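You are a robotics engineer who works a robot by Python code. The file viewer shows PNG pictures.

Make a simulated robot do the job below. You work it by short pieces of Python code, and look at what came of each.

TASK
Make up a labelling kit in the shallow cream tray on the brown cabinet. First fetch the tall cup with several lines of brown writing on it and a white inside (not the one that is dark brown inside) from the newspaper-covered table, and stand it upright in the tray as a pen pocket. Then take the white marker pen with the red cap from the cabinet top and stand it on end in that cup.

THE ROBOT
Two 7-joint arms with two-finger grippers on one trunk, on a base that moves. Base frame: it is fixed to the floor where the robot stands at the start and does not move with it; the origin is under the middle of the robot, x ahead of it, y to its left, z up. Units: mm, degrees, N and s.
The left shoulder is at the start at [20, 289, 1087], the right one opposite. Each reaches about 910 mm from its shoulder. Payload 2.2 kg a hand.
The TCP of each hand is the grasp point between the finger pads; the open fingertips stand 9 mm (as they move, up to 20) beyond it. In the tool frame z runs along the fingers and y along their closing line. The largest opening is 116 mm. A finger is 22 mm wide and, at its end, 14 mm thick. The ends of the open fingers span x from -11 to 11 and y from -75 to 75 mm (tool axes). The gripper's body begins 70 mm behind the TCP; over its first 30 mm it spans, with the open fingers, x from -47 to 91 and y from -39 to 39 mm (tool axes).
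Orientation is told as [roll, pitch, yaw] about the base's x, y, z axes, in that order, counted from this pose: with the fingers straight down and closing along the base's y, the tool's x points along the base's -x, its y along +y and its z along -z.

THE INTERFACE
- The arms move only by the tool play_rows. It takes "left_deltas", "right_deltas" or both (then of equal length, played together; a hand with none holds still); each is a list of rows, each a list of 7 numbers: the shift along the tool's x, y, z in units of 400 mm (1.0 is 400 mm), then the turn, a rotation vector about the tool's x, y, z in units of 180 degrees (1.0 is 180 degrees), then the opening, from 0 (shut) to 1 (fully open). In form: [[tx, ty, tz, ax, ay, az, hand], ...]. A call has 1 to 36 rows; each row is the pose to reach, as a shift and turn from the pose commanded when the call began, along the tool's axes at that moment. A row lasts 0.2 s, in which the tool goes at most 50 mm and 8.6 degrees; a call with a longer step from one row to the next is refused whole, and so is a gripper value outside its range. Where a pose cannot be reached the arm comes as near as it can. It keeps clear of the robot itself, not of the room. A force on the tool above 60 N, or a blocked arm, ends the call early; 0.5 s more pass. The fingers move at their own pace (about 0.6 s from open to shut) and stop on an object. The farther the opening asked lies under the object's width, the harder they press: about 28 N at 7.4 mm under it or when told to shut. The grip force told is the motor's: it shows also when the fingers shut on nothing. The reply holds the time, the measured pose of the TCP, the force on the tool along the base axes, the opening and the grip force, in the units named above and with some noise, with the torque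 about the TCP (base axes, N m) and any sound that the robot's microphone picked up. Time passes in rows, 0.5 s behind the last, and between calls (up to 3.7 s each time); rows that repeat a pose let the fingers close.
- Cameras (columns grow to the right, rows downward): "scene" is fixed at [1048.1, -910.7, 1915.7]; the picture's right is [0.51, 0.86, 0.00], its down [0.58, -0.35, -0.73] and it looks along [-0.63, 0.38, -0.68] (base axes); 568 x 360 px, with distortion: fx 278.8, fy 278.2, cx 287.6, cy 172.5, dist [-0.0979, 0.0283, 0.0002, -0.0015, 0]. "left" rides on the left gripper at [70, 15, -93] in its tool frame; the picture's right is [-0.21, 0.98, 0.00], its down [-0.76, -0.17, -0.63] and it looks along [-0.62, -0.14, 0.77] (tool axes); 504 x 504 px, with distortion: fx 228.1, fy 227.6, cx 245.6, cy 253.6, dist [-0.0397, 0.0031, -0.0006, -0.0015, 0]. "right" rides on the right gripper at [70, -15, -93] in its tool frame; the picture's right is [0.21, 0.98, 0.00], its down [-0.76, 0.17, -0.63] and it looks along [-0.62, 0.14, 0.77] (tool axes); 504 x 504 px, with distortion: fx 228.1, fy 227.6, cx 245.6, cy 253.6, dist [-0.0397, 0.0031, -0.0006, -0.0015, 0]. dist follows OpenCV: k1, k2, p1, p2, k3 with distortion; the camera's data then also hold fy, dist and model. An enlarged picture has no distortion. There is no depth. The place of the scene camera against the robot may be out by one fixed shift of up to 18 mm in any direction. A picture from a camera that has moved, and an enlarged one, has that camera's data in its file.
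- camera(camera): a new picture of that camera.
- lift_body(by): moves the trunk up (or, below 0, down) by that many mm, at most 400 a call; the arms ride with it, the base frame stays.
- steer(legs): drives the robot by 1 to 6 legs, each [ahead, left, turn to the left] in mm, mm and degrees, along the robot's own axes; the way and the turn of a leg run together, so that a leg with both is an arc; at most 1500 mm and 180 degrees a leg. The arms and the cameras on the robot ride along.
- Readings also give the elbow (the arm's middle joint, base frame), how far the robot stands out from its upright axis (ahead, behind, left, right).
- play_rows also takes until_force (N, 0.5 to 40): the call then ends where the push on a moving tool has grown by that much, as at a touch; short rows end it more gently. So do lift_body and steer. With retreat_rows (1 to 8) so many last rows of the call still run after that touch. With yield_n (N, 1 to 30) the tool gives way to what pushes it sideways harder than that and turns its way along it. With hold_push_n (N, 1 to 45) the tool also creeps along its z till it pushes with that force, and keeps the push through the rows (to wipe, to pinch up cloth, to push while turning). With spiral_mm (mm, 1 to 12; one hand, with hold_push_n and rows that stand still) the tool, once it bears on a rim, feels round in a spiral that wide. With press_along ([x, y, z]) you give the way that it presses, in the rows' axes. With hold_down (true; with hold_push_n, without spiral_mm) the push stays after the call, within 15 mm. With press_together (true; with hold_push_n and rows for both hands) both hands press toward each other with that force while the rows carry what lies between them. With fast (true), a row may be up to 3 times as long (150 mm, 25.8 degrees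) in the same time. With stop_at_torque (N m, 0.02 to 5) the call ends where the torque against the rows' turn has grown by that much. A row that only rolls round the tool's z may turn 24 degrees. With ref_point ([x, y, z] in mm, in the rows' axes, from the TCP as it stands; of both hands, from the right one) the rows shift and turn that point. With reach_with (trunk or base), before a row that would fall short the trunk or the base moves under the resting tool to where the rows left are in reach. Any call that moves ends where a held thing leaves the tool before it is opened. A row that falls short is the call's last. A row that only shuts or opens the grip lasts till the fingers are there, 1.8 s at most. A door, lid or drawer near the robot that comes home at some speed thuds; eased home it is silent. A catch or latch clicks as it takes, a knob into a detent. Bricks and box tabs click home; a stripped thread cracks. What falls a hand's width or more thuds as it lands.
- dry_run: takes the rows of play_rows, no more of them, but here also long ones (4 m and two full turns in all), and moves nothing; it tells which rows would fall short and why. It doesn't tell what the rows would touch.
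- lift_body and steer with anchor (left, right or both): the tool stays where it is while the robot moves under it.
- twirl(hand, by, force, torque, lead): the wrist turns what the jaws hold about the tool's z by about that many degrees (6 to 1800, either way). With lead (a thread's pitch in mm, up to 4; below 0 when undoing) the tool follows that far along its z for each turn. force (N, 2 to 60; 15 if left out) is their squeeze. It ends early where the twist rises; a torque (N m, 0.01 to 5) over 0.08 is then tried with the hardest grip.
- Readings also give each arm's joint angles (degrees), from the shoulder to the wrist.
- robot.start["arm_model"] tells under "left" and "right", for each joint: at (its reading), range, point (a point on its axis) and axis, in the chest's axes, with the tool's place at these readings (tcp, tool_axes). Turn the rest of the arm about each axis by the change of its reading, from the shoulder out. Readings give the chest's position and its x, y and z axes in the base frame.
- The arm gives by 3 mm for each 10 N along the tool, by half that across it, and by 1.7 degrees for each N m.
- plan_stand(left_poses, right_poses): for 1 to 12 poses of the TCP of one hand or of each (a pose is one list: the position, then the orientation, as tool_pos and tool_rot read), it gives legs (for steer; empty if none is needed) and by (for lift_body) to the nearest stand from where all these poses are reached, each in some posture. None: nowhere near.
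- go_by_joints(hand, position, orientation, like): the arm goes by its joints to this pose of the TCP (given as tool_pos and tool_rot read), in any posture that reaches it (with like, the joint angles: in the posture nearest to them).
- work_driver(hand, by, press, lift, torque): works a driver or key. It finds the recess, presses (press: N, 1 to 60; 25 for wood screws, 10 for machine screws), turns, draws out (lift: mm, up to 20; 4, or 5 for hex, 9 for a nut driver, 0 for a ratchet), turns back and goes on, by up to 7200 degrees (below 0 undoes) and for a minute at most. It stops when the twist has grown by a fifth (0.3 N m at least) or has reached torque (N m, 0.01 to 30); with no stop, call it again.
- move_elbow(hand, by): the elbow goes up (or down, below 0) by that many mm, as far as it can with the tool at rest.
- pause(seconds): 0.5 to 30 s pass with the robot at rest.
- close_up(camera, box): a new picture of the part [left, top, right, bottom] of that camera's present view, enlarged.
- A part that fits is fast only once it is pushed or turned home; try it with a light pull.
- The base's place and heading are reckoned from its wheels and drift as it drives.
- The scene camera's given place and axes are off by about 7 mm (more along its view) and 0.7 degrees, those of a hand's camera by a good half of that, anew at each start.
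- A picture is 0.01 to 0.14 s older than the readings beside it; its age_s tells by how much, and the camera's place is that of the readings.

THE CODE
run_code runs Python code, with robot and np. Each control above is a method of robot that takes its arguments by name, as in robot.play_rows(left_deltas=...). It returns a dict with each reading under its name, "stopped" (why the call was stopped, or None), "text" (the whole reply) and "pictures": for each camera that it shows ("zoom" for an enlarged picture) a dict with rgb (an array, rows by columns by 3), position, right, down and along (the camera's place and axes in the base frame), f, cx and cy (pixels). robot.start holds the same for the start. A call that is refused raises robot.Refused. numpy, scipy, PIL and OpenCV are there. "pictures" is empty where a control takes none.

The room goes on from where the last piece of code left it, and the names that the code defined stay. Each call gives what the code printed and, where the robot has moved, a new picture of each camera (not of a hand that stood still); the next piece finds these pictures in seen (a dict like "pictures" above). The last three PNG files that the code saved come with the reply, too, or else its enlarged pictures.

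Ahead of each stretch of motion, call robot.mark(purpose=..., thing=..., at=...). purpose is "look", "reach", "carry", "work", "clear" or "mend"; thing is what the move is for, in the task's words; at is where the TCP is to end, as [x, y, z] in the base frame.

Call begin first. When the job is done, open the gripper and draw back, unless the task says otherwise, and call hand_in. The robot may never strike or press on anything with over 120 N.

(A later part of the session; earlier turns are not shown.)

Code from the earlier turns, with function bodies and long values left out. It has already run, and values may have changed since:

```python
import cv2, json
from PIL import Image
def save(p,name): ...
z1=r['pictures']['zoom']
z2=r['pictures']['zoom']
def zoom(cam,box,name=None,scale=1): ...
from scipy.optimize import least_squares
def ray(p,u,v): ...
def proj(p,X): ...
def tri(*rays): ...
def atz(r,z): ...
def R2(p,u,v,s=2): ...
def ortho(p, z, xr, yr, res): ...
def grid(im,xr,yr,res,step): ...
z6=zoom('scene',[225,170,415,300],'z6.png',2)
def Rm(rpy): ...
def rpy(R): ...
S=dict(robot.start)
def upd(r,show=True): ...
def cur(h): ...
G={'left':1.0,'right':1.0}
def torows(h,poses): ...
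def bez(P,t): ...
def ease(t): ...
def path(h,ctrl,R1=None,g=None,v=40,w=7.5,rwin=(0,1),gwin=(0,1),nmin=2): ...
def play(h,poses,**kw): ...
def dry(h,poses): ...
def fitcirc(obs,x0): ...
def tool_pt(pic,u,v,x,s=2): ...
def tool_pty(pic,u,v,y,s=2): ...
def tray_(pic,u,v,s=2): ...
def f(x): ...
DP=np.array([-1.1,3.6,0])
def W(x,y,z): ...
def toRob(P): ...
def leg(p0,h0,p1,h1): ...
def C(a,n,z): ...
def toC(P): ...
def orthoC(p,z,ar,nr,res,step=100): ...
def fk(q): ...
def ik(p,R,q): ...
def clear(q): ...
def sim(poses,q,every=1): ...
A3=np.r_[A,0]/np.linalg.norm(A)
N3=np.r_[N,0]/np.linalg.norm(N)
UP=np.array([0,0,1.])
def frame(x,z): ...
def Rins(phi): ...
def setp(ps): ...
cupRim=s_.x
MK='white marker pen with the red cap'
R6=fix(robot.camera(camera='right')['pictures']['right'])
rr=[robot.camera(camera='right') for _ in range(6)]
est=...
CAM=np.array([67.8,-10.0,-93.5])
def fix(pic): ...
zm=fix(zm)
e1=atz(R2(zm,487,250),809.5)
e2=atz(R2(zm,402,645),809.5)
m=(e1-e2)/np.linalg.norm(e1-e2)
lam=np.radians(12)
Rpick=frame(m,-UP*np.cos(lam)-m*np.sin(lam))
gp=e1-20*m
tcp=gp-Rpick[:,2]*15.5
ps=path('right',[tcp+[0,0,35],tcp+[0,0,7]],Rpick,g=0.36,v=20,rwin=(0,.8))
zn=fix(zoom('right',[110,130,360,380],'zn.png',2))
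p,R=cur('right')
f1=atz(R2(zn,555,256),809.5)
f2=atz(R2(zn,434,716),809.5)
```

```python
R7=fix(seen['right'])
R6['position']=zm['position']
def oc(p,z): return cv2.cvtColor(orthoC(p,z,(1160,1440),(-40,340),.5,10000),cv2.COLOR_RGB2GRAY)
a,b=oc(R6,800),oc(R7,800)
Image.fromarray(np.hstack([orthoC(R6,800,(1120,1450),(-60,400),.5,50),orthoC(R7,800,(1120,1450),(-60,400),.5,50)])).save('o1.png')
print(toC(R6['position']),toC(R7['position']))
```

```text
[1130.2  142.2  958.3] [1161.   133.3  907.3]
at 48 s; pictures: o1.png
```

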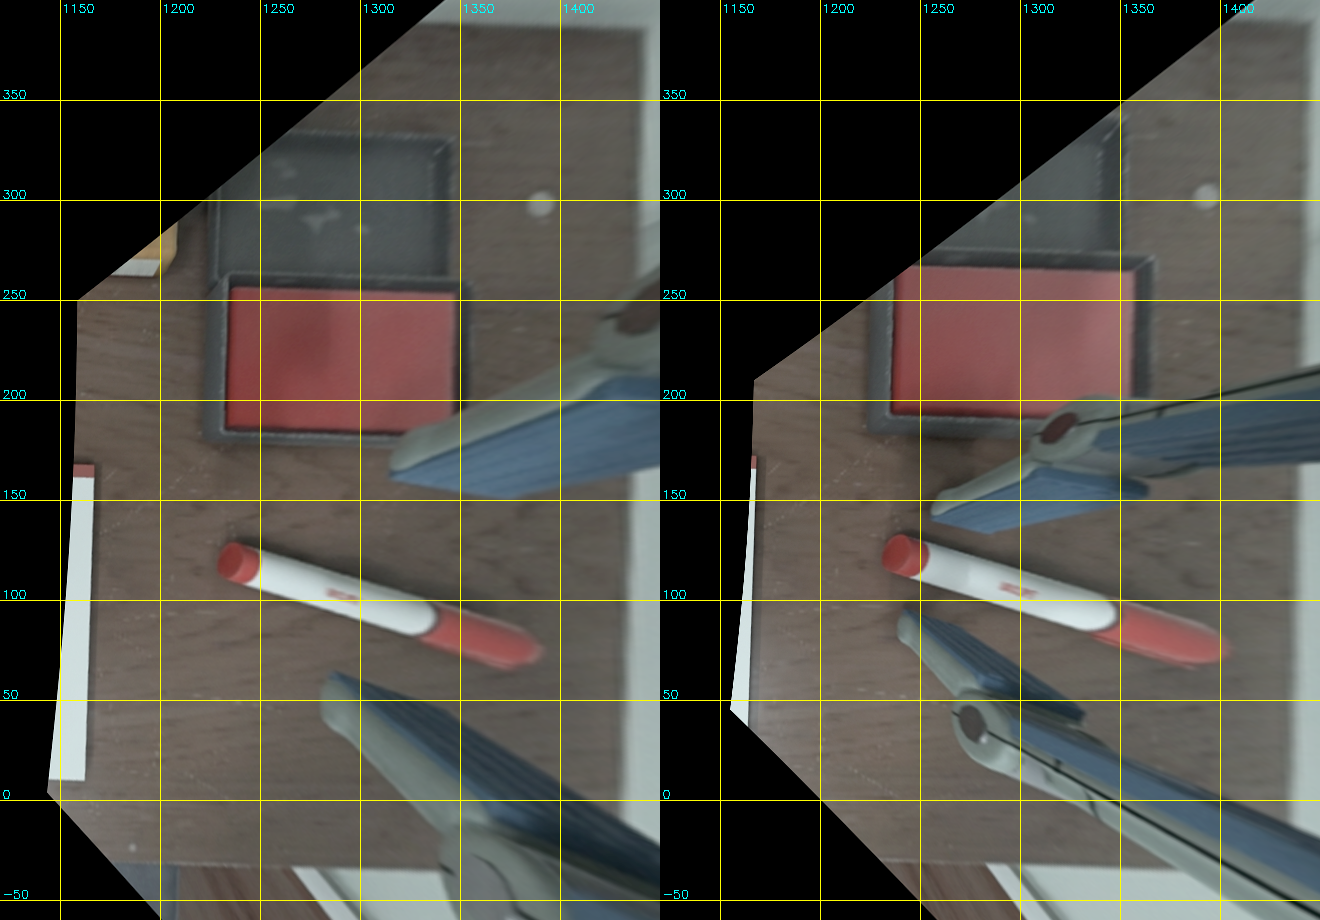

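```python
p,R=cur('right')
ps=[(p+R[:,1]*y+[0,0,-z],R,g) for y,z,g in [(1,3,.33),(2.2,6.5,.30),(2.2,9,.27)]]
r=play('right',ps,until_force=3)
up=1.5 if r['stopped'] else 0
p,R=cur('right')
r=play('right',[(p+[0,0,up],R,g) for g in (.21,.15,.09,.03,.03)])
zo=fix(zoom('right',[110,130,360,380],'zo.png',2))
zi=zoom('scene',[128,56,168,86],'zi.png',2)
print(toC(S['right_tool_pos']))
```

```text
clock: 49.0
left_tool_pos: [-971.9, -874.0, 537.6]
left_tool_rot: [0.2, 0.0, -117.6]
left_ft_force: [-0.4, 0.0, -0.2]
left_ft_torque: [0.02, 0.01, -0.03]
left_grip_width: 114.3
left_grip_force: 0.0
left_joint angles: [99.6, -9.1, -3.9, 135.3, -9.0, 36.4, 15.7]
left_elbow: [-1089.7, -992.8, 1035.4]
right_tool_pos: [-2000.8, -695.2, 821.4]
right_tool_rot: [-0.3, -11.8, 137.7]
right_ft_force: [-0.7, 0.7, 1.1]
right_ft_torque: [-0.02, 0.02, -0.06]
right_grip_width: 29.5
right_grip_force: 0.0
right_joint angles: [122.5, 25.7, -29.2, 57.5, 1.1, -57.9, 68.2]
right_elbow: [-1672.9, -609.4, 1156.3]
right joints allow a turn about the tool's z of: [120.0, -260.0]
trunk travel left (down, up): [-150.0, 340.0]
robot x, y, heading: [-1121.4, -550.0, -117.5]
stands out: [602.0, 313.0, 359.0, 743.0]
chest position: [-1127.5, -553.1, 1007.1]
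chest axes: [[-0.4621, -0.8868, -0.004], [0.8868, -0.4621, 0.0024], [-0.0039, -0.0024, 1.0]]
clock: 50.4
left_tool_pos: [-972.0, -874.1, 537.6]
left_tool_rot: [0.2, 0.0, -117.6]
left_ft_force: [0.0, 0.7, -0.4]
left_mean force: [0.11, 0.07, -0.15]
left_ft_torque: [0.0, 0.01, 0.0]
left_grip_width: 114.3
left_grip_force: 0.1
left_joint angles: [99.6, -9.1, -3.9, 135.3, -9.0, 36.3, 15.7]
left_elbow: [-1089.7, -992.8, 1035.4]
right_tool_pos: [-1999.2, -694.8, 822.0]
right_tool_rot: [-0.1, -12.1, 137.5]
right_ft_force: [0.0, -0.7, 1.3]
right_mean force: [-0.15, -0.31, 1.34]
right_ft_torque: [-0.04, -0.04, 0.01]
right_grip_width: 15.7
right_grip_force: 24.8
right_joint angles: [122.8, 25.4, -29.4, 58.3, 1.1, -57.1, 68.4]
right_elbow: [-1674.3, -610.0, 1156.8]
right joints allow a turn about the tool's z of: [120.0, -260.0]
trunk travel left (down, up): [-150.0, 340.0]
robot x, y, heading: [-1121.4, -549.9, -117.5]
stands out: [602.0, 313.0, 359.0, 742.0]
chest position: [-1127.4, -553.3, 1007.0]
chest axes: [[-0.4621, -0.8868, -0.0041], [0.8868, -0.4621, 0.0022], [-0.0038, -0.0026, 1.0]]
[1244.8  119.   822. ]
at 50 s; pictures: scene, right, zo.png, zi.png
```

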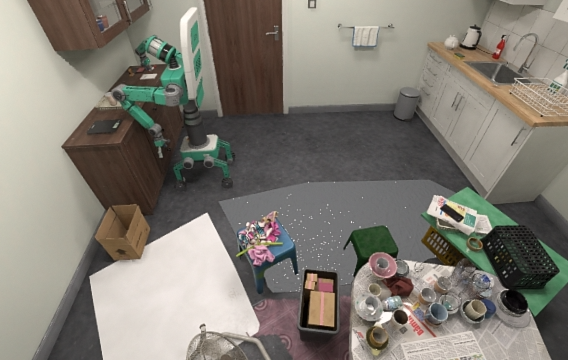

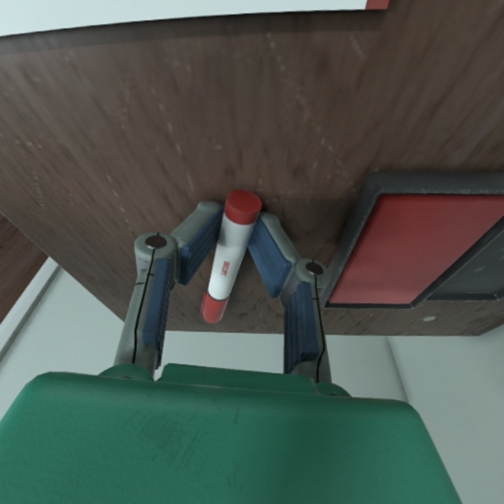

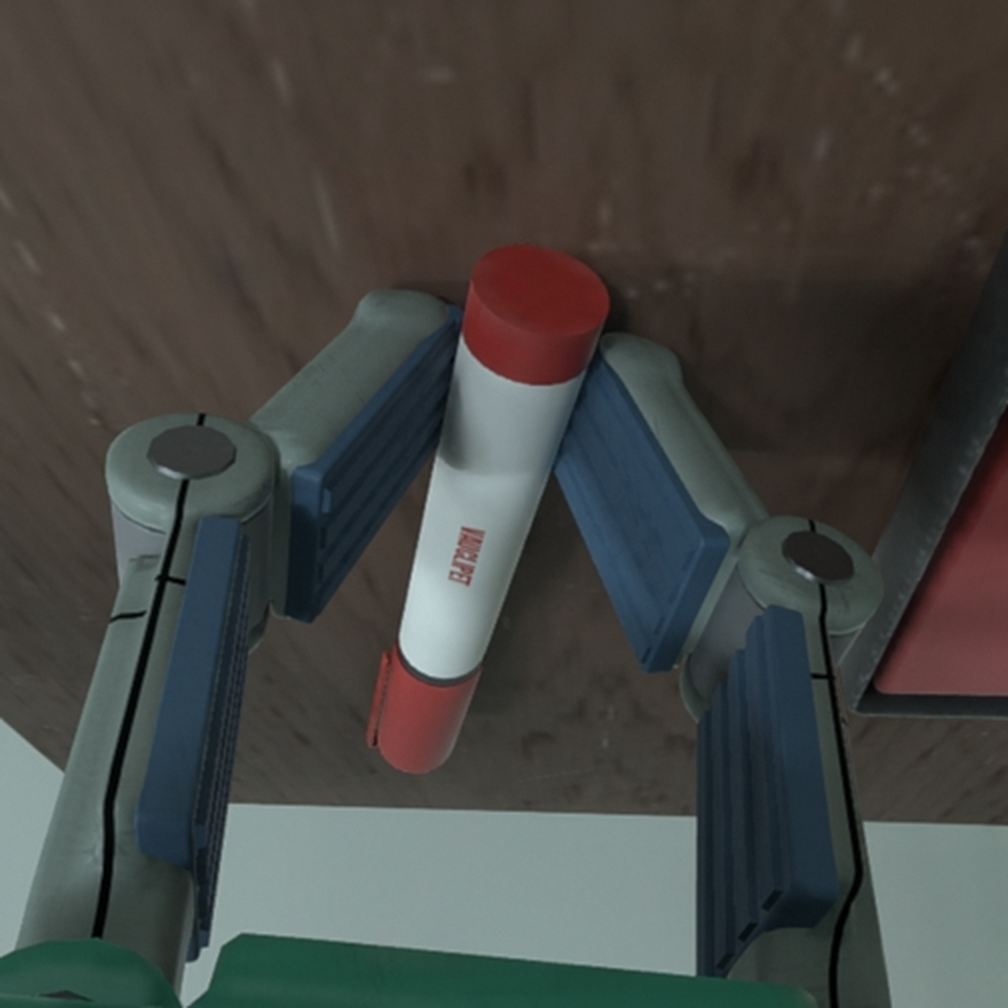

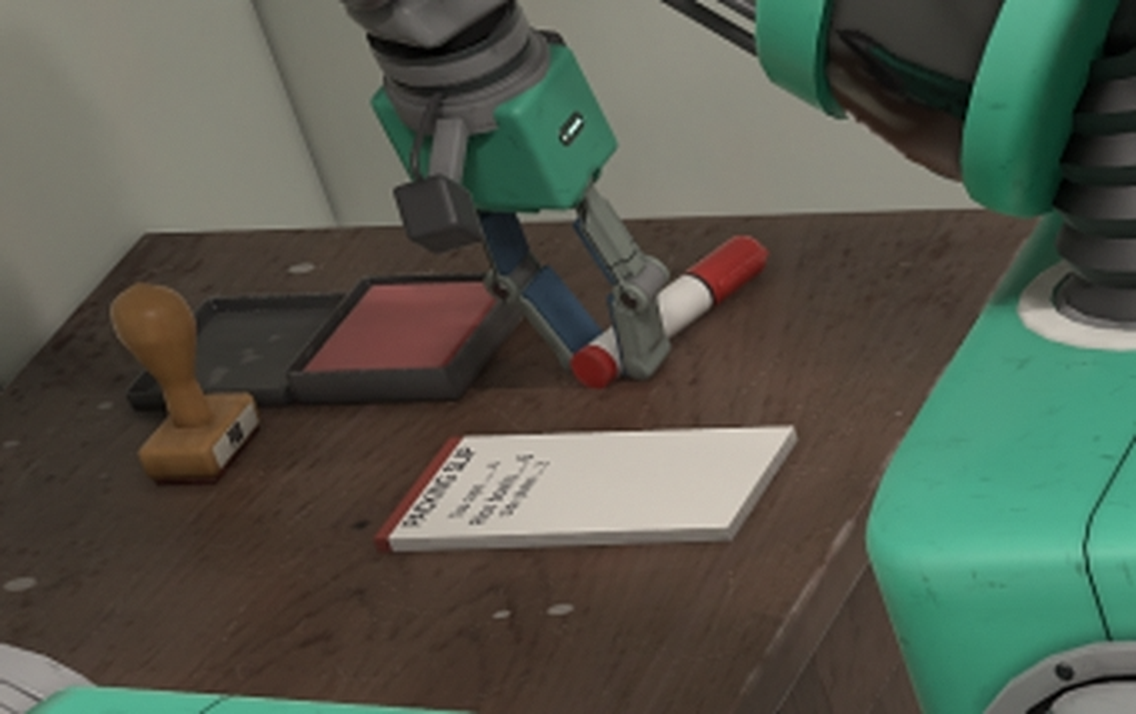

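```python
p,R=cur('right')
g1=atz(R2(zo,541,291),811);g2=atz(R2(zo,417,744),811)
e1t=R.T@(g1-p);e2t=R.T@(g2-p);print(e1t,e2t,np.linalg.norm(g1-g2))
e1t[1]=0;e2t[1]=0
Ri=Rins(55)
print('marker axis at the cup',Ri@(e1t-e2t)/np.linalg.norm(e1t-e2t))
above=np.r_[cupRim[:2],930]-Ri@e2t; print(toC(above))
ps=path('right',[p+[0,0,150],C(1020,90,1010),above+170*A3-60*N3+[0,0,22],above],Ri,v=42,w=7,rwin=(.08,.88))
q0=np.array(S['right_joint angles'])
q=sim(ps,q0,3)
print(len(ps),[toC(a+b@e2t).round().tolist() for a,b,c in ps])
dry('right',ps+[(above-[0,0,60],Ri,.03),(above-[0,0,125],Ri,.03)])
```

```text
[19.17793323  0.34118132  7.13795995] [-117.87763829   -0.56067931   36.52174737] 140.17292891282548
marker axis at the cup [-8.52277687e-04  1.53601387e-03  9.99998457e-01]
[ 593.6  230.  1052.9]
[1244.5  119.   831.3] [122.  25. -29.  56.   1. -59.  69.] 0.0 elbow [ 989. -100. 1154.] wrist [1203.  132. 1034.] clr 139
[1229.5  117.6  880.7] [128.  23. -31.  59.   1. -62.  69.] 0.0 elbow [ 975. -111. 1186.] wrist [1188.  130. 1084.] clr 114
[1169.6  115.7  939.4] [139.  22. -28.  65.   5. -68.  70.] 0.0 elbow [ 970. -148. 1236.] wrist [1170.  109. 1147.] clr 82
[1071.2  120.1  985.5] [149.  21. -23.  76.  14. -68.  74.] 0.0 elbow [ 958. -191. 1280.] wrist [1123.   87. 1184.] clr 59
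[ 954.7  134.4 1018.9] [157.  21. -15.  88.  26. -62.  79.] 0.0 elbow [ 953. -228. 1305.] wrist [1057.   71. 1188.] clr 61
[ 837.1  157.5 1041.7] [159.  24.  -2.  98.  40. -48.  78.] 0.0 elbow [ 966. -240. 1304.] wrist [ 978.   68. 1165.] clr 82
[ 732.3  185.  1054.1] [152.  32.  18. 104.  58. -30.  65.] 0.0 elbow [ 998. -211. 1269.] wrist [ 894.   76. 1126.] clr 110
[ 651.6  210.1 1056.8] [137.  34.  38. 103.  75. -17.  46.] 0.0 elbow [1007. -159. 1219.] wrist [ 818.   94. 1100.] clr 125
[ 602.4  226.9 1053.9] [132.  30.  45.  99.  83. -13.  39.] 0.0 elbow [ 981. -128. 1206.] wrist [ 769.  110. 1097.] clr 118
[ 593.6  230.  1052.9] [130.  29.  47.  98.  84. -12.  38.] 0.0 elbow [ 976. -123. 1203.] wrist [ 760.  114. 1096.] clr 116
26 [[1362.0, 84.0, 820.0], [1361.0, 84.0, 834.0], [1356.0, 83.0, 850.0], [1347.0, 83.0, 869.0], [1332.0, 81.0, 882.0], [1309.0, 80.0, 893.0], [1281.0, 79.0, 902.0], [1248.0, 80.0, 908.0], [1209.0, 82.0, 913.0], [1167.0, 85.0, 916.0], [1122.0, 91.0, 919.0], [1074.0, 98.0, 920.0], [1025.0, 107.0, 921.0], [975.0, 117.0, 922.0], [925.0, 129.0, 924.0], [875.0, 142.0, 925.0], [827.0, 156.0, 927.0], [782.0, 170.0, 929.0], [739.0, 184.0, 931.0], [700.0, 197.0, 933.0], [666.0, 209.0, 934.0], [642.0, 217.0, 934.0], [622.0, 223.0, 933.0], [606.0, 229.0, 932.0], [593.0, 233.0, 931.0], [584.0, 236.0, 930.0]]
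every row is in reach
at 50 s; pictures: scene
```

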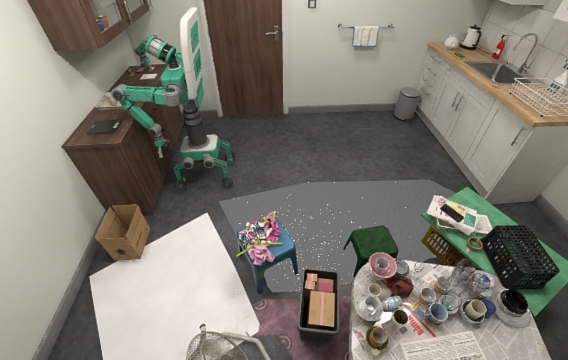

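```python
robot.mark(purpose='carry',thing=MK,at=[float(x) for x in above-[0,0,120]])
r=play('right',ps)
zp=fix(zoom('right',[110,130,360,380],'zp.png',2))
zi=zoom('scene',[75,45,155,120],'zi.png',2)
print(toC(S['right_tool_pos']),toC(S['right_elbow']))
```

```text
clock: 56.1
left_tool_pos: [-971.9, -874.2, 537.5]
left_tool_rot: [0.2, 0.0, -117.6]
left_ft_force: [0.1, -0.2, 0.6]
left_ft_torque: [-0.01, -0.03, -0.03]
left_grip_width: 114.3
left_grip_force: 0.1
left_joint angles: [99.7, -9.3, -3.8, 135.4, -8.8, 36.3, 15.7]
left_elbow: [-1095.8, -995.3, 1035.1]
right_tool_pos: [-1462.7, -1077.8, 1055.3]
right_tool_rot: [-0.9, 78.2, 118.2]
right_ft_force: [-0.7, -0.4, -0.4]
right_ft_torque: [0.01, 0.0, -0.03]
right_grip_width: 15.7
right_grip_force: 24.9
right_joint angles: [127.9, 32.5, 52.1, 99.4, 79.1, -8.0, 39.4]
right_elbow: [-1666.9, -589.7, 1190.7]
right joints allow a turn about the tool's z of: [130.0, -360.0]
trunk travel left (down, up): [-150.0, 340.0]
robot x, y, heading: [-1121.4, -550.0, -117.5]
stands out: [652.0, 312.0, 359.0, 547.0]
chest position: [-1126.0, -553.1, 1005.4]
chest axes: [[-0.4621, -0.8868, -0.0041], [0.8868, -0.4621, 0.0007], [-0.0025, -0.0033, 1.0]]
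[ 594.8  228.4 1055.3] [ 992.1 -121.  1190.7]
at 56 s; pictures: scene, right, zp.png, zi.png
```

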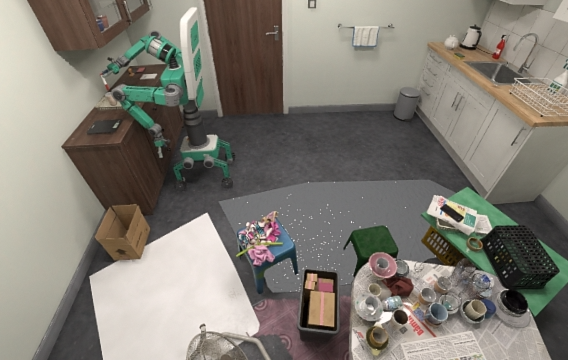

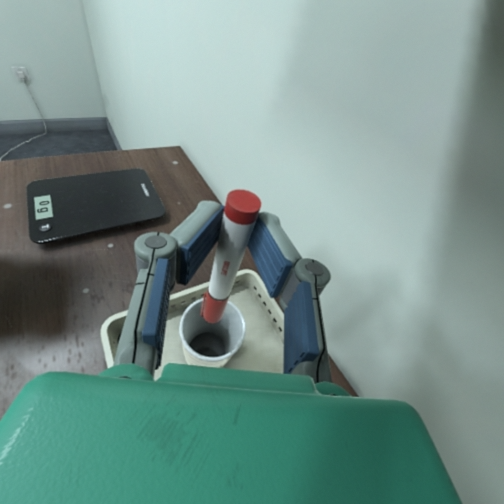

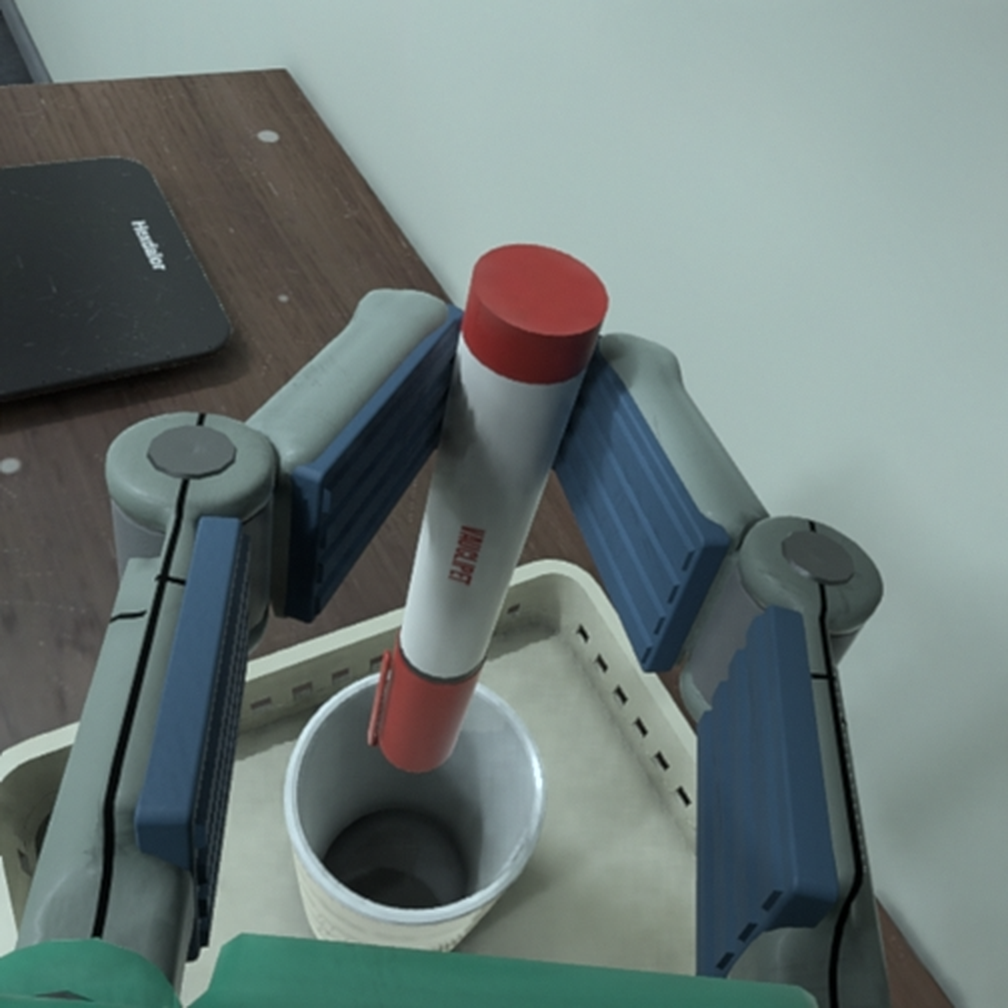

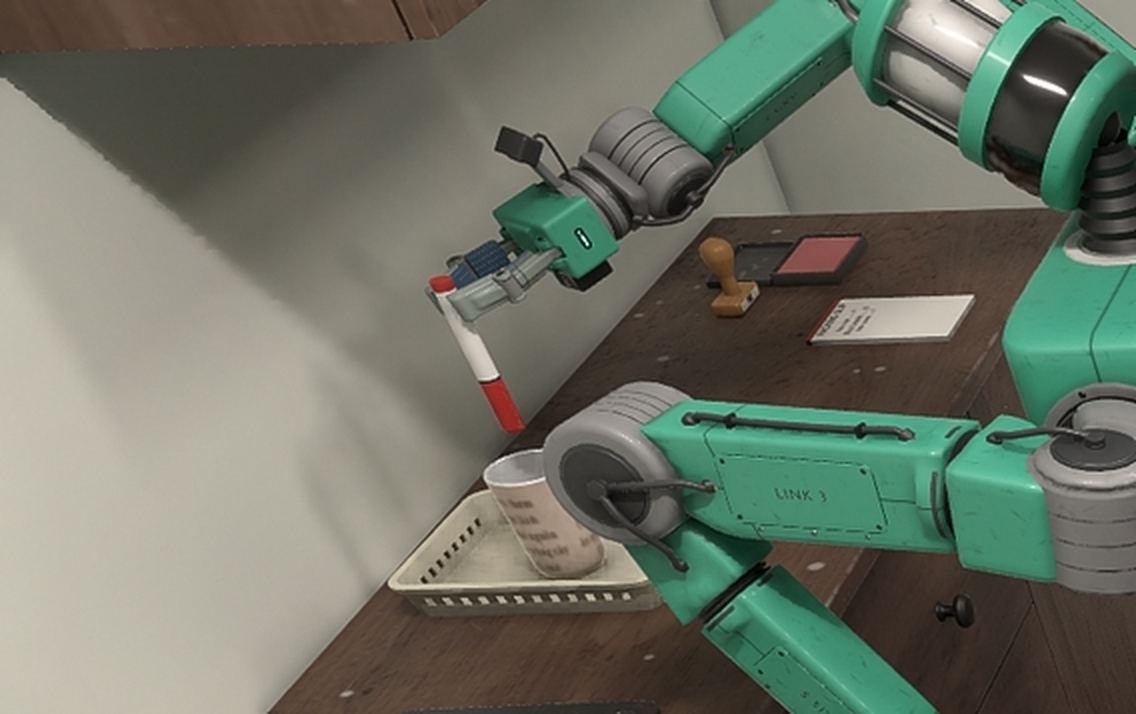

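```python
p,R=cur('right')
tp=[(284,795),(546,790),(410,924),(325,887),(505,880),(325,703),(505,703)]
rays=[R2(zp,u,v) for u,v in tp]
s_=least_squares(lambda x:[np.linalg.norm((o+d*(x[2]-o[2])/d[2])[:2]-x[:2])-34.5 for o,d in rays],cupRim); rim=s_.x
tip=p+R@e2t; print('rim',toC(rim),'tip',toC(tip),'top',toC(p+R@e1t))
dxy=np.r_[(rim-tip)[:2],0]; print(dxy)
assert np.linalg.norm(dxy)<10
drop=tip[2]-(rim[2]-82)
ps=path('right',[p+dxy-[0,0,25],p+dxy-[0,0,drop]],v=26)
r=play('right',ps)
if r['stopped'] is None:
    p,R=cur('right')
    r=play('right',[(p-[0,0,d],R,.03) for d in (3.5,7,9,11,13,15,17,19,21)],until_force=2.5)
p,R=cur('right'); print('tip',toC(p+R@e2t))
zq=fix(zoom('right',[90,130,390,430],'zq.png',2))
zi=zoom('scene',[85,70,145,120],'zi.png',2)
```

```text
rim [584.8 236.9 903.2] tip [585.  234.7 932.4] top [ 585.9  234.7 1072.6]
[-0.82814834 -2.06614412  0.        ]
clock: 58.2
left_tool_pos: [-971.9, -874.2, 537.5]
left_tool_rot: [0.2, 0.0, -117.6]
left_ft_force: [0.0, -0.3, 0.2]
left_ft_torque: [0.01, 0.0, -0.01]
left_grip_width: 114.3
left_grip_force: 0.0
left_joint angles: [99.5, -9.3, -3.8, 135.2, -8.8, 36.3, 15.7]
left_elbow: [-1094.5, -993.1, 1036.5]
right_tool_pos: [-1464.3, -1079.2, 943.4]
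right_tool_rot: [-1.2, 78.2, 118.1]
right_ft_force: [-0.2, 0.2, -0.6]
right_ft_torque: [0.02, -0.05, -0.01]
right_grip_width: 15.7
right_grip_force: 24.6
right_joint angles: [93.2, 40.4, 82.8, 100.9, 61.9, 7.2, 30.1]
right_elbow: [-1711.8, -599.5, 1021.5]
right joints allow a turn about the tool's z of: [180.0, -360.0]
trunk travel left (down, up): [-150.0, 340.0]
robot x, y, heading: [-1121.4, -550.0, -117.5]
stands out: [653.0, 312.0, 359.0, 574.0]
chest position: [-1127.6, -554.0, 1007.8]
chest axes: [[-0.4621, -0.8868, -0.0042], [0.8868, -0.4621, 0.0009], [-0.0028, -0.0033, 1.0]]
clock: 60.4
left_tool_pos: [-971.9, -874.1, 537.5]
left_tool_rot: [0.2, 0.0, -117.6]
left_ft_force: [0.5, 0.0, 0.1]
left_ft_torque: [-0.03, -0.02, 0.02]
left_grip_width: 114.3
left_grip_force: 0.0
left_joint angles: [99.5, -9.3, -3.8, 135.2, -8.8, 36.3, 15.7]
left_elbow: [-1094.5, -993.1, 1036.5]
right_tool_pos: [-1462.5, -1079.2, 929.6]
right_tool_rot: [-1.3, 78.2, 118.0]
right_ft_force: [0.1, 0.1, 2.3]
right_ft_torque: [0.01, 0.01, 0.02]
right_grip_width: 15.7
right_grip_force: 24.8
right_joint angles: [90.3, 40.2, 84.3, 100.5, 59.7, 7.1, 30.1]
right_elbow: [-1713.7, -602.7, 1009.5]
right joints allow a turn about the tool's z of: [180.0, -360.0]
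trunk travel left (down, up): [-151.0, 339.0]
robot x, y, heading: [-1121.4, -549.9, -117.5]
stands out: [654.0, 312.0, 359.0, 572.0]
chest position: [-1127.5, -553.8, 1007.8]
chest axes: [[-0.462, -0.8868, -0.004], [0.8869, -0.4621, 0.0009], [-0.0026, -0.0031, 1.0]]
stopped in row 8 (right hand): the force on the tool changed by as much as was asked; the commanded pose now lies on the row's line, as far along as the tool got
tip [584.1 235.7 806.7]
at 60 s; pictures: scene, right, zq.png, zi.png
```

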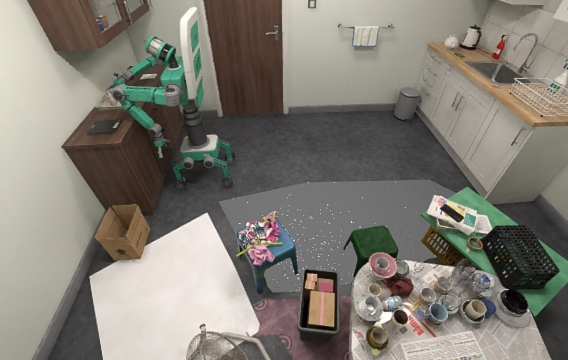

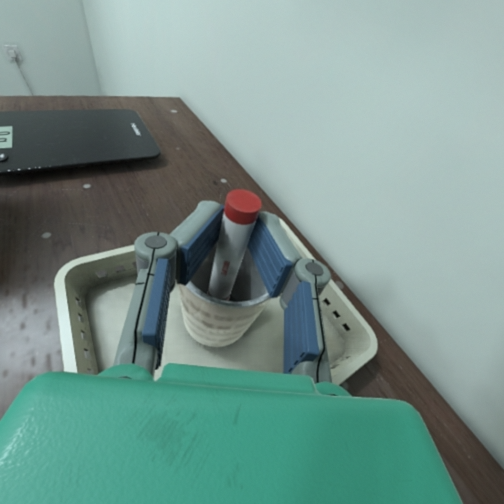

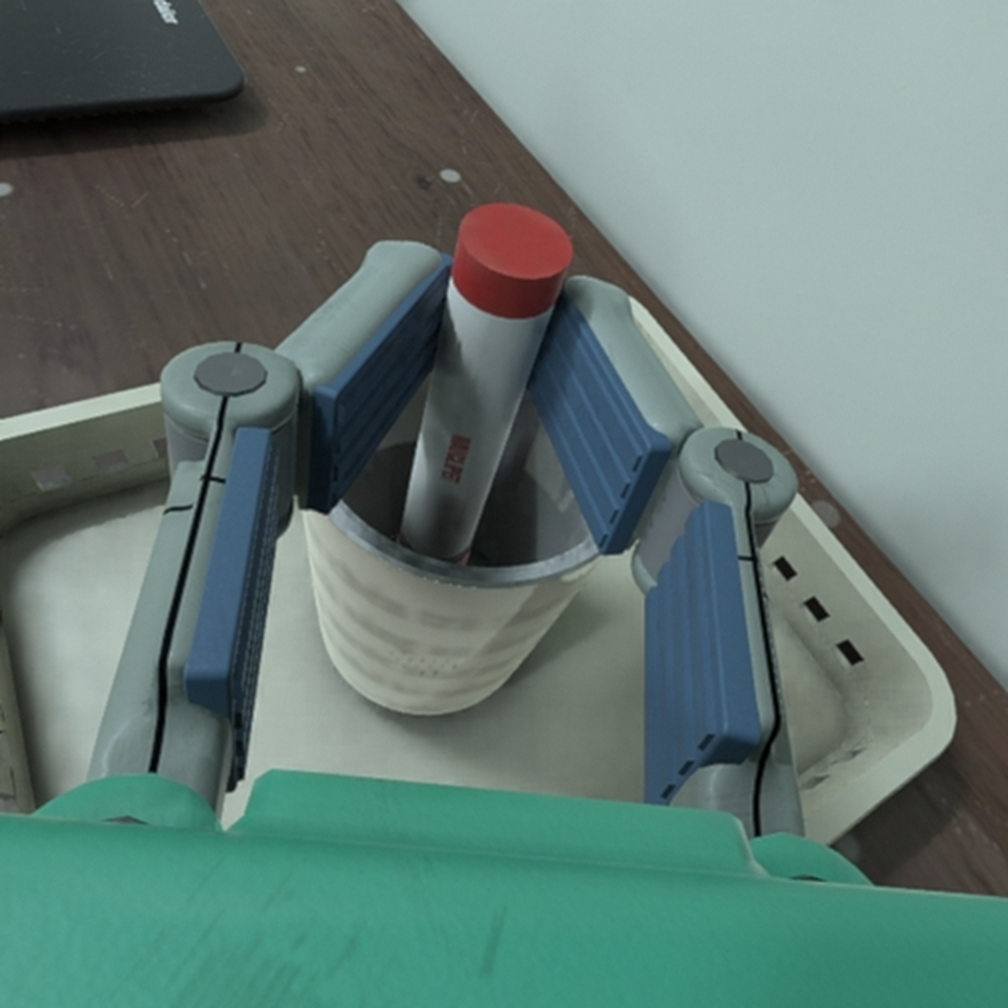

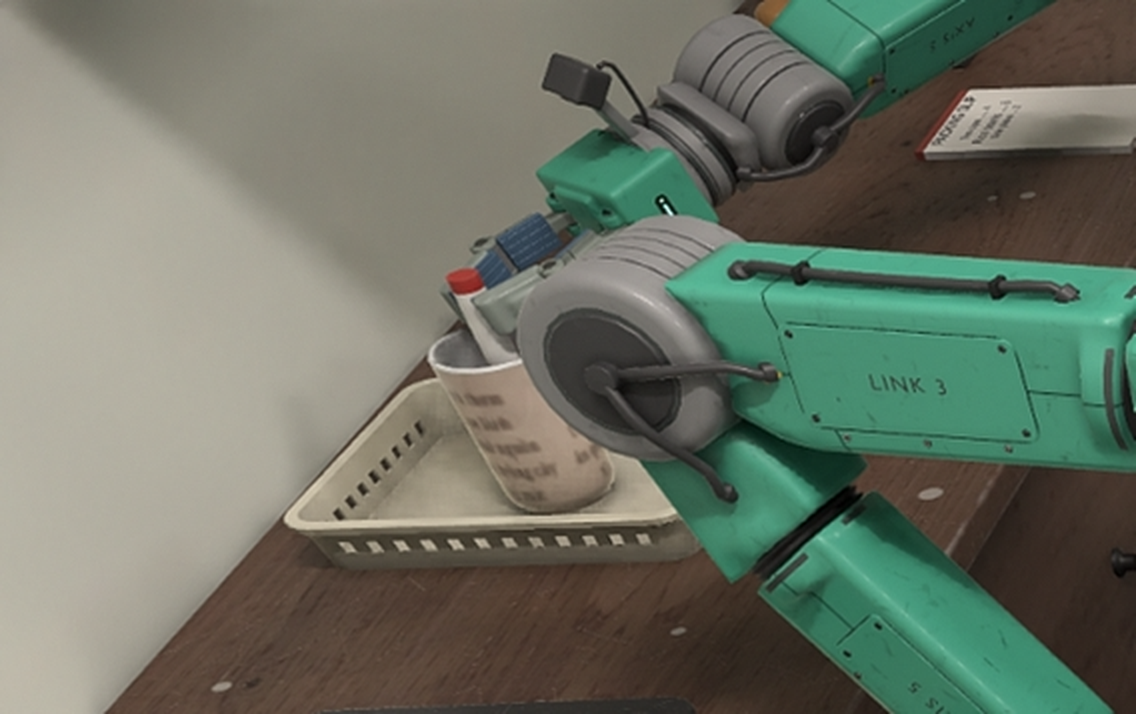

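```python
p,R=cur('right')
end=C(700,130,1010)
robot.mark(purpose='clear',thing=MK,at=[float(x) for x in end])
pre_=[(p+[0,0,.5],R,g) for g in (.12,.19,.28,.38,.46)]
G['right']=.46
ps=pre_+path('right',[p-R[:,2]*50+[0,0,25],end],g=0.8,v=30,gwin=(0,.6))
sim(ps,np.array(S['right_joint angles']),4)
r=play('right',ps)
zr=fix(zoom('right',[170,120,370,320],'zr.png',2))
zi=zoom('scene',[85,70,145,120],'zi.png',2)
z2b=zoom('scene',[60,50,200,160]); z1c=zoom('scene',[340,230,540,360]); z6b=zoom('scene',[225,170,415,300])
Image.fromarray(np.vstack([np.hstack([a['rgb'],b['rgb']]) for a,b in [(z2,z2b),(z1,z1c),(z6,z6b)]])).save('cmp.png')
```

```text
[594.  229.5 930.1] [ 92.  40.  82. 100.  61.   6.  30.] 0.0 elbow [1028.  -89. 1012.] wrist [761. 114. 973.] clr 259
[594.  229.5 930.1] [ 92.  40.  82. 100.  61.   6.  30.] 0.0 elbow [1028.  -89. 1012.] wrist [761. 114. 973.] clr 259
[648.1 183.6 973. ] [104.  50.  73. 111.  68.   4.  30.] 0.0 elbow [1078. -139. 1062.] wrist [ 815.   68. 1015.] clr 233
[ 700.  130. 1010.] [108.  63.  77. 120.  99.  10.  -1.] 0.0 elbow [1125. -203. 1059.] wrist [ 867.   14. 1052.] clr 213
clock: 63.8
left_tool_pos: [-971.9, -874.1, 537.4]
left_tool_rot: [0.2, 0.1, -117.6]
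left_ft_force: [0.6, 0.1, 0.9]
left_ft_torque: [0.0, -0.02, 0.01]
left_grip_width: 114.3
left_grip_force: 0.1
left_joint angles: [99.5, -9.2, -3.8, 135.1, -8.9, 36.2, 15.7]
left_elbow: [-1094.1, -993.8, 1035.0]
right_tool_pos: [-1513.3, -944.7, 1009.2]
right_tool_rot: [0.1, 78.0, 119.2]
right_ft_force: [0.0, 0.5, 0.2]
right_ft_torque: [-0.04, -0.02, 0.02]
right_grip_width: 91.7
right_grip_force: 0.0
right_joint angles: [130.0, 57.0, 49.6, 121.3, 74.3, -3.2, 30.2]
right_elbow: [-1732.9, -462.6, 1132.7]
right joints allow a turn about the tool's z of: [150.0, -360.0]
trunk travel left (down, up): [-151.0, 339.0]
robot x, y, heading: [-1121.4, -549.9, -117.5]
stands out: [589.0, 313.0, 359.0, 664.0]
chest position: [-1128.0, -553.3, 1007.7]
chest axes: [[-0.4621, -0.8868, -0.0037], [0.8868, -0.4621, 0.0016], [-0.0031, -0.0026, 1.0]]
at 64 s; pictures: scene, right, zr.png, zi.png, cmp.png
```

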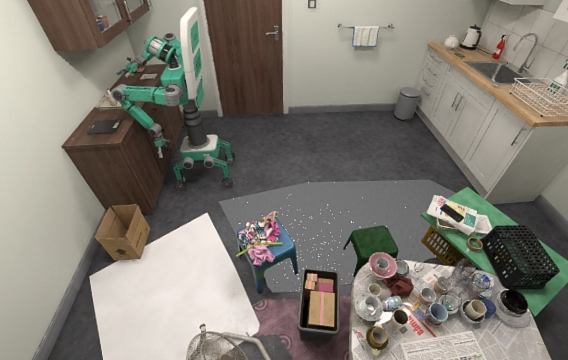

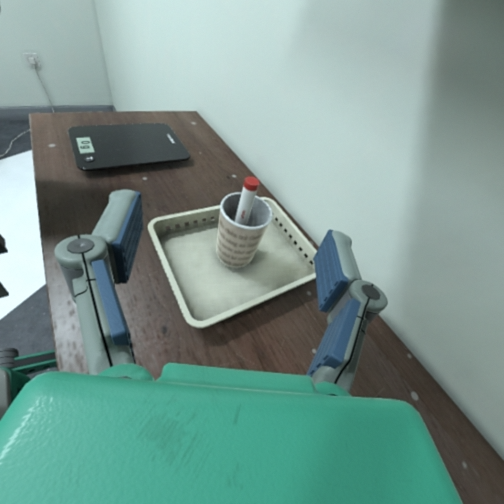

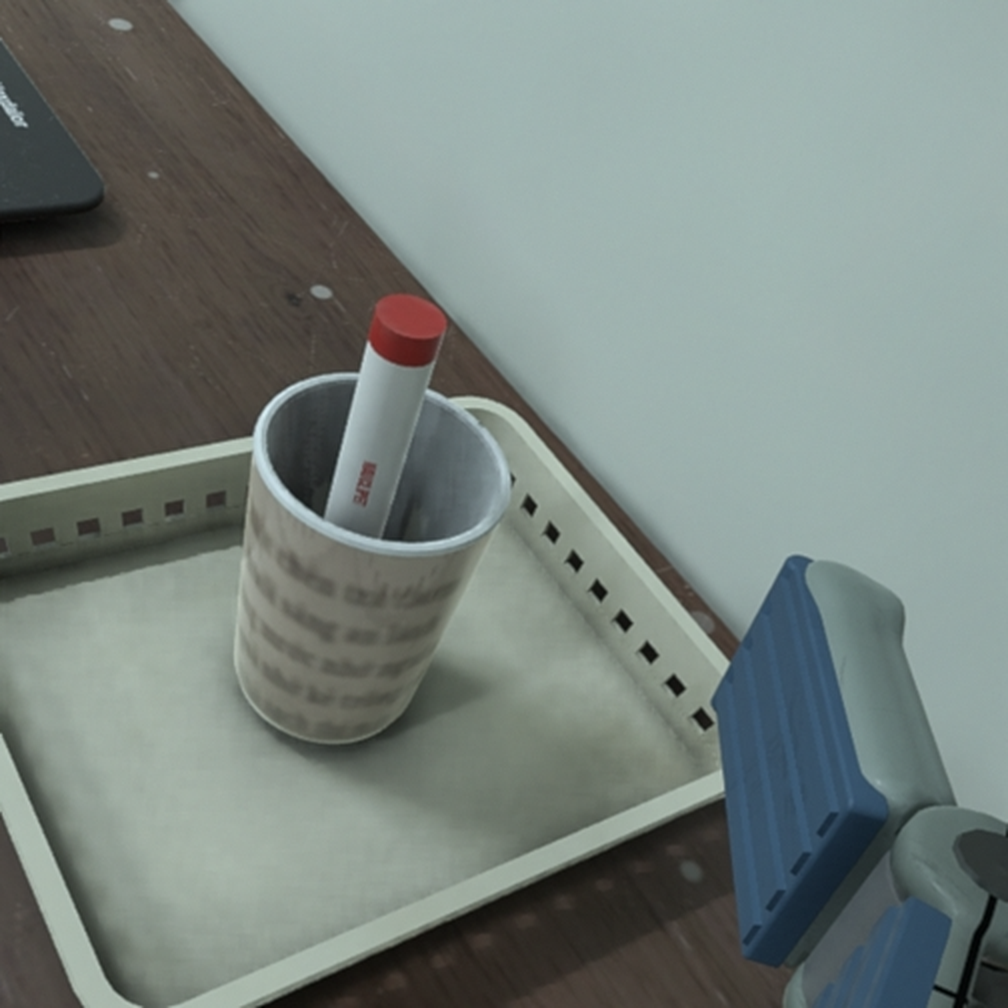

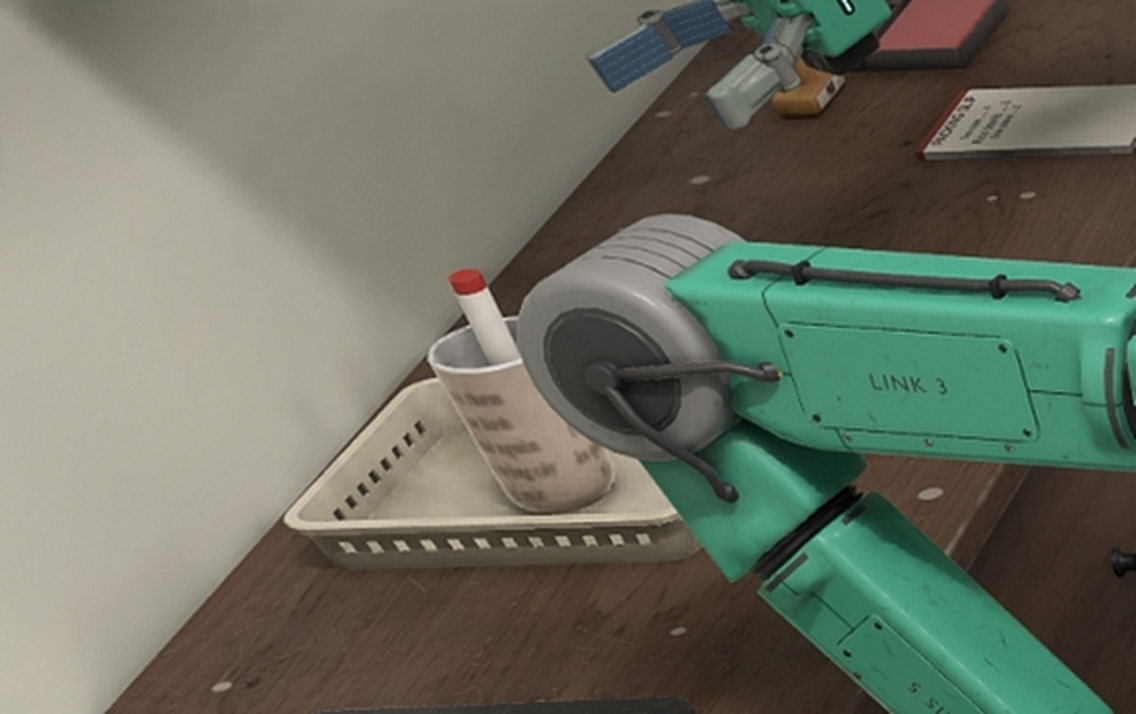

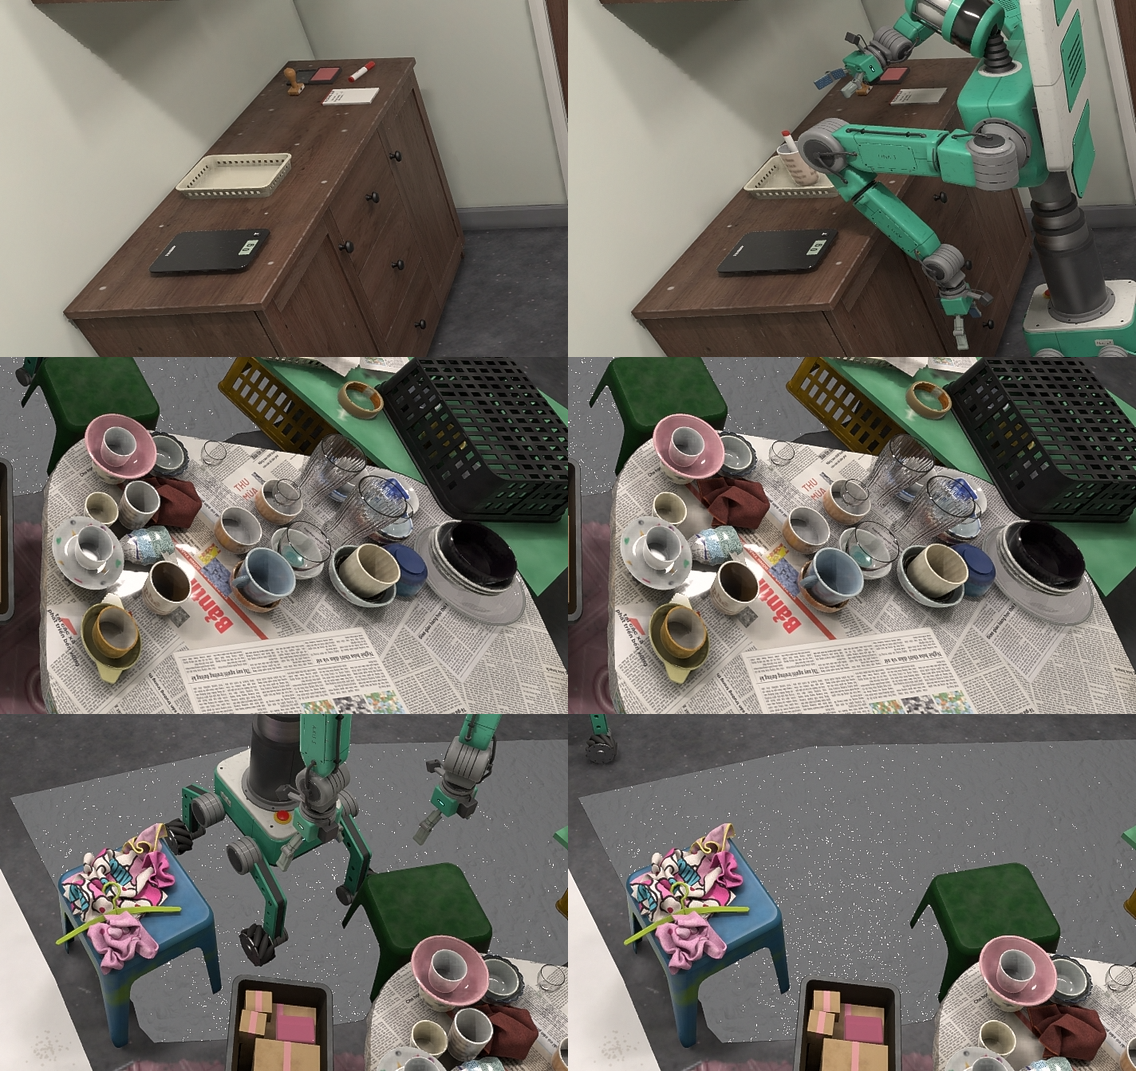

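Request:
hand_in()

```text
Handed in.
```

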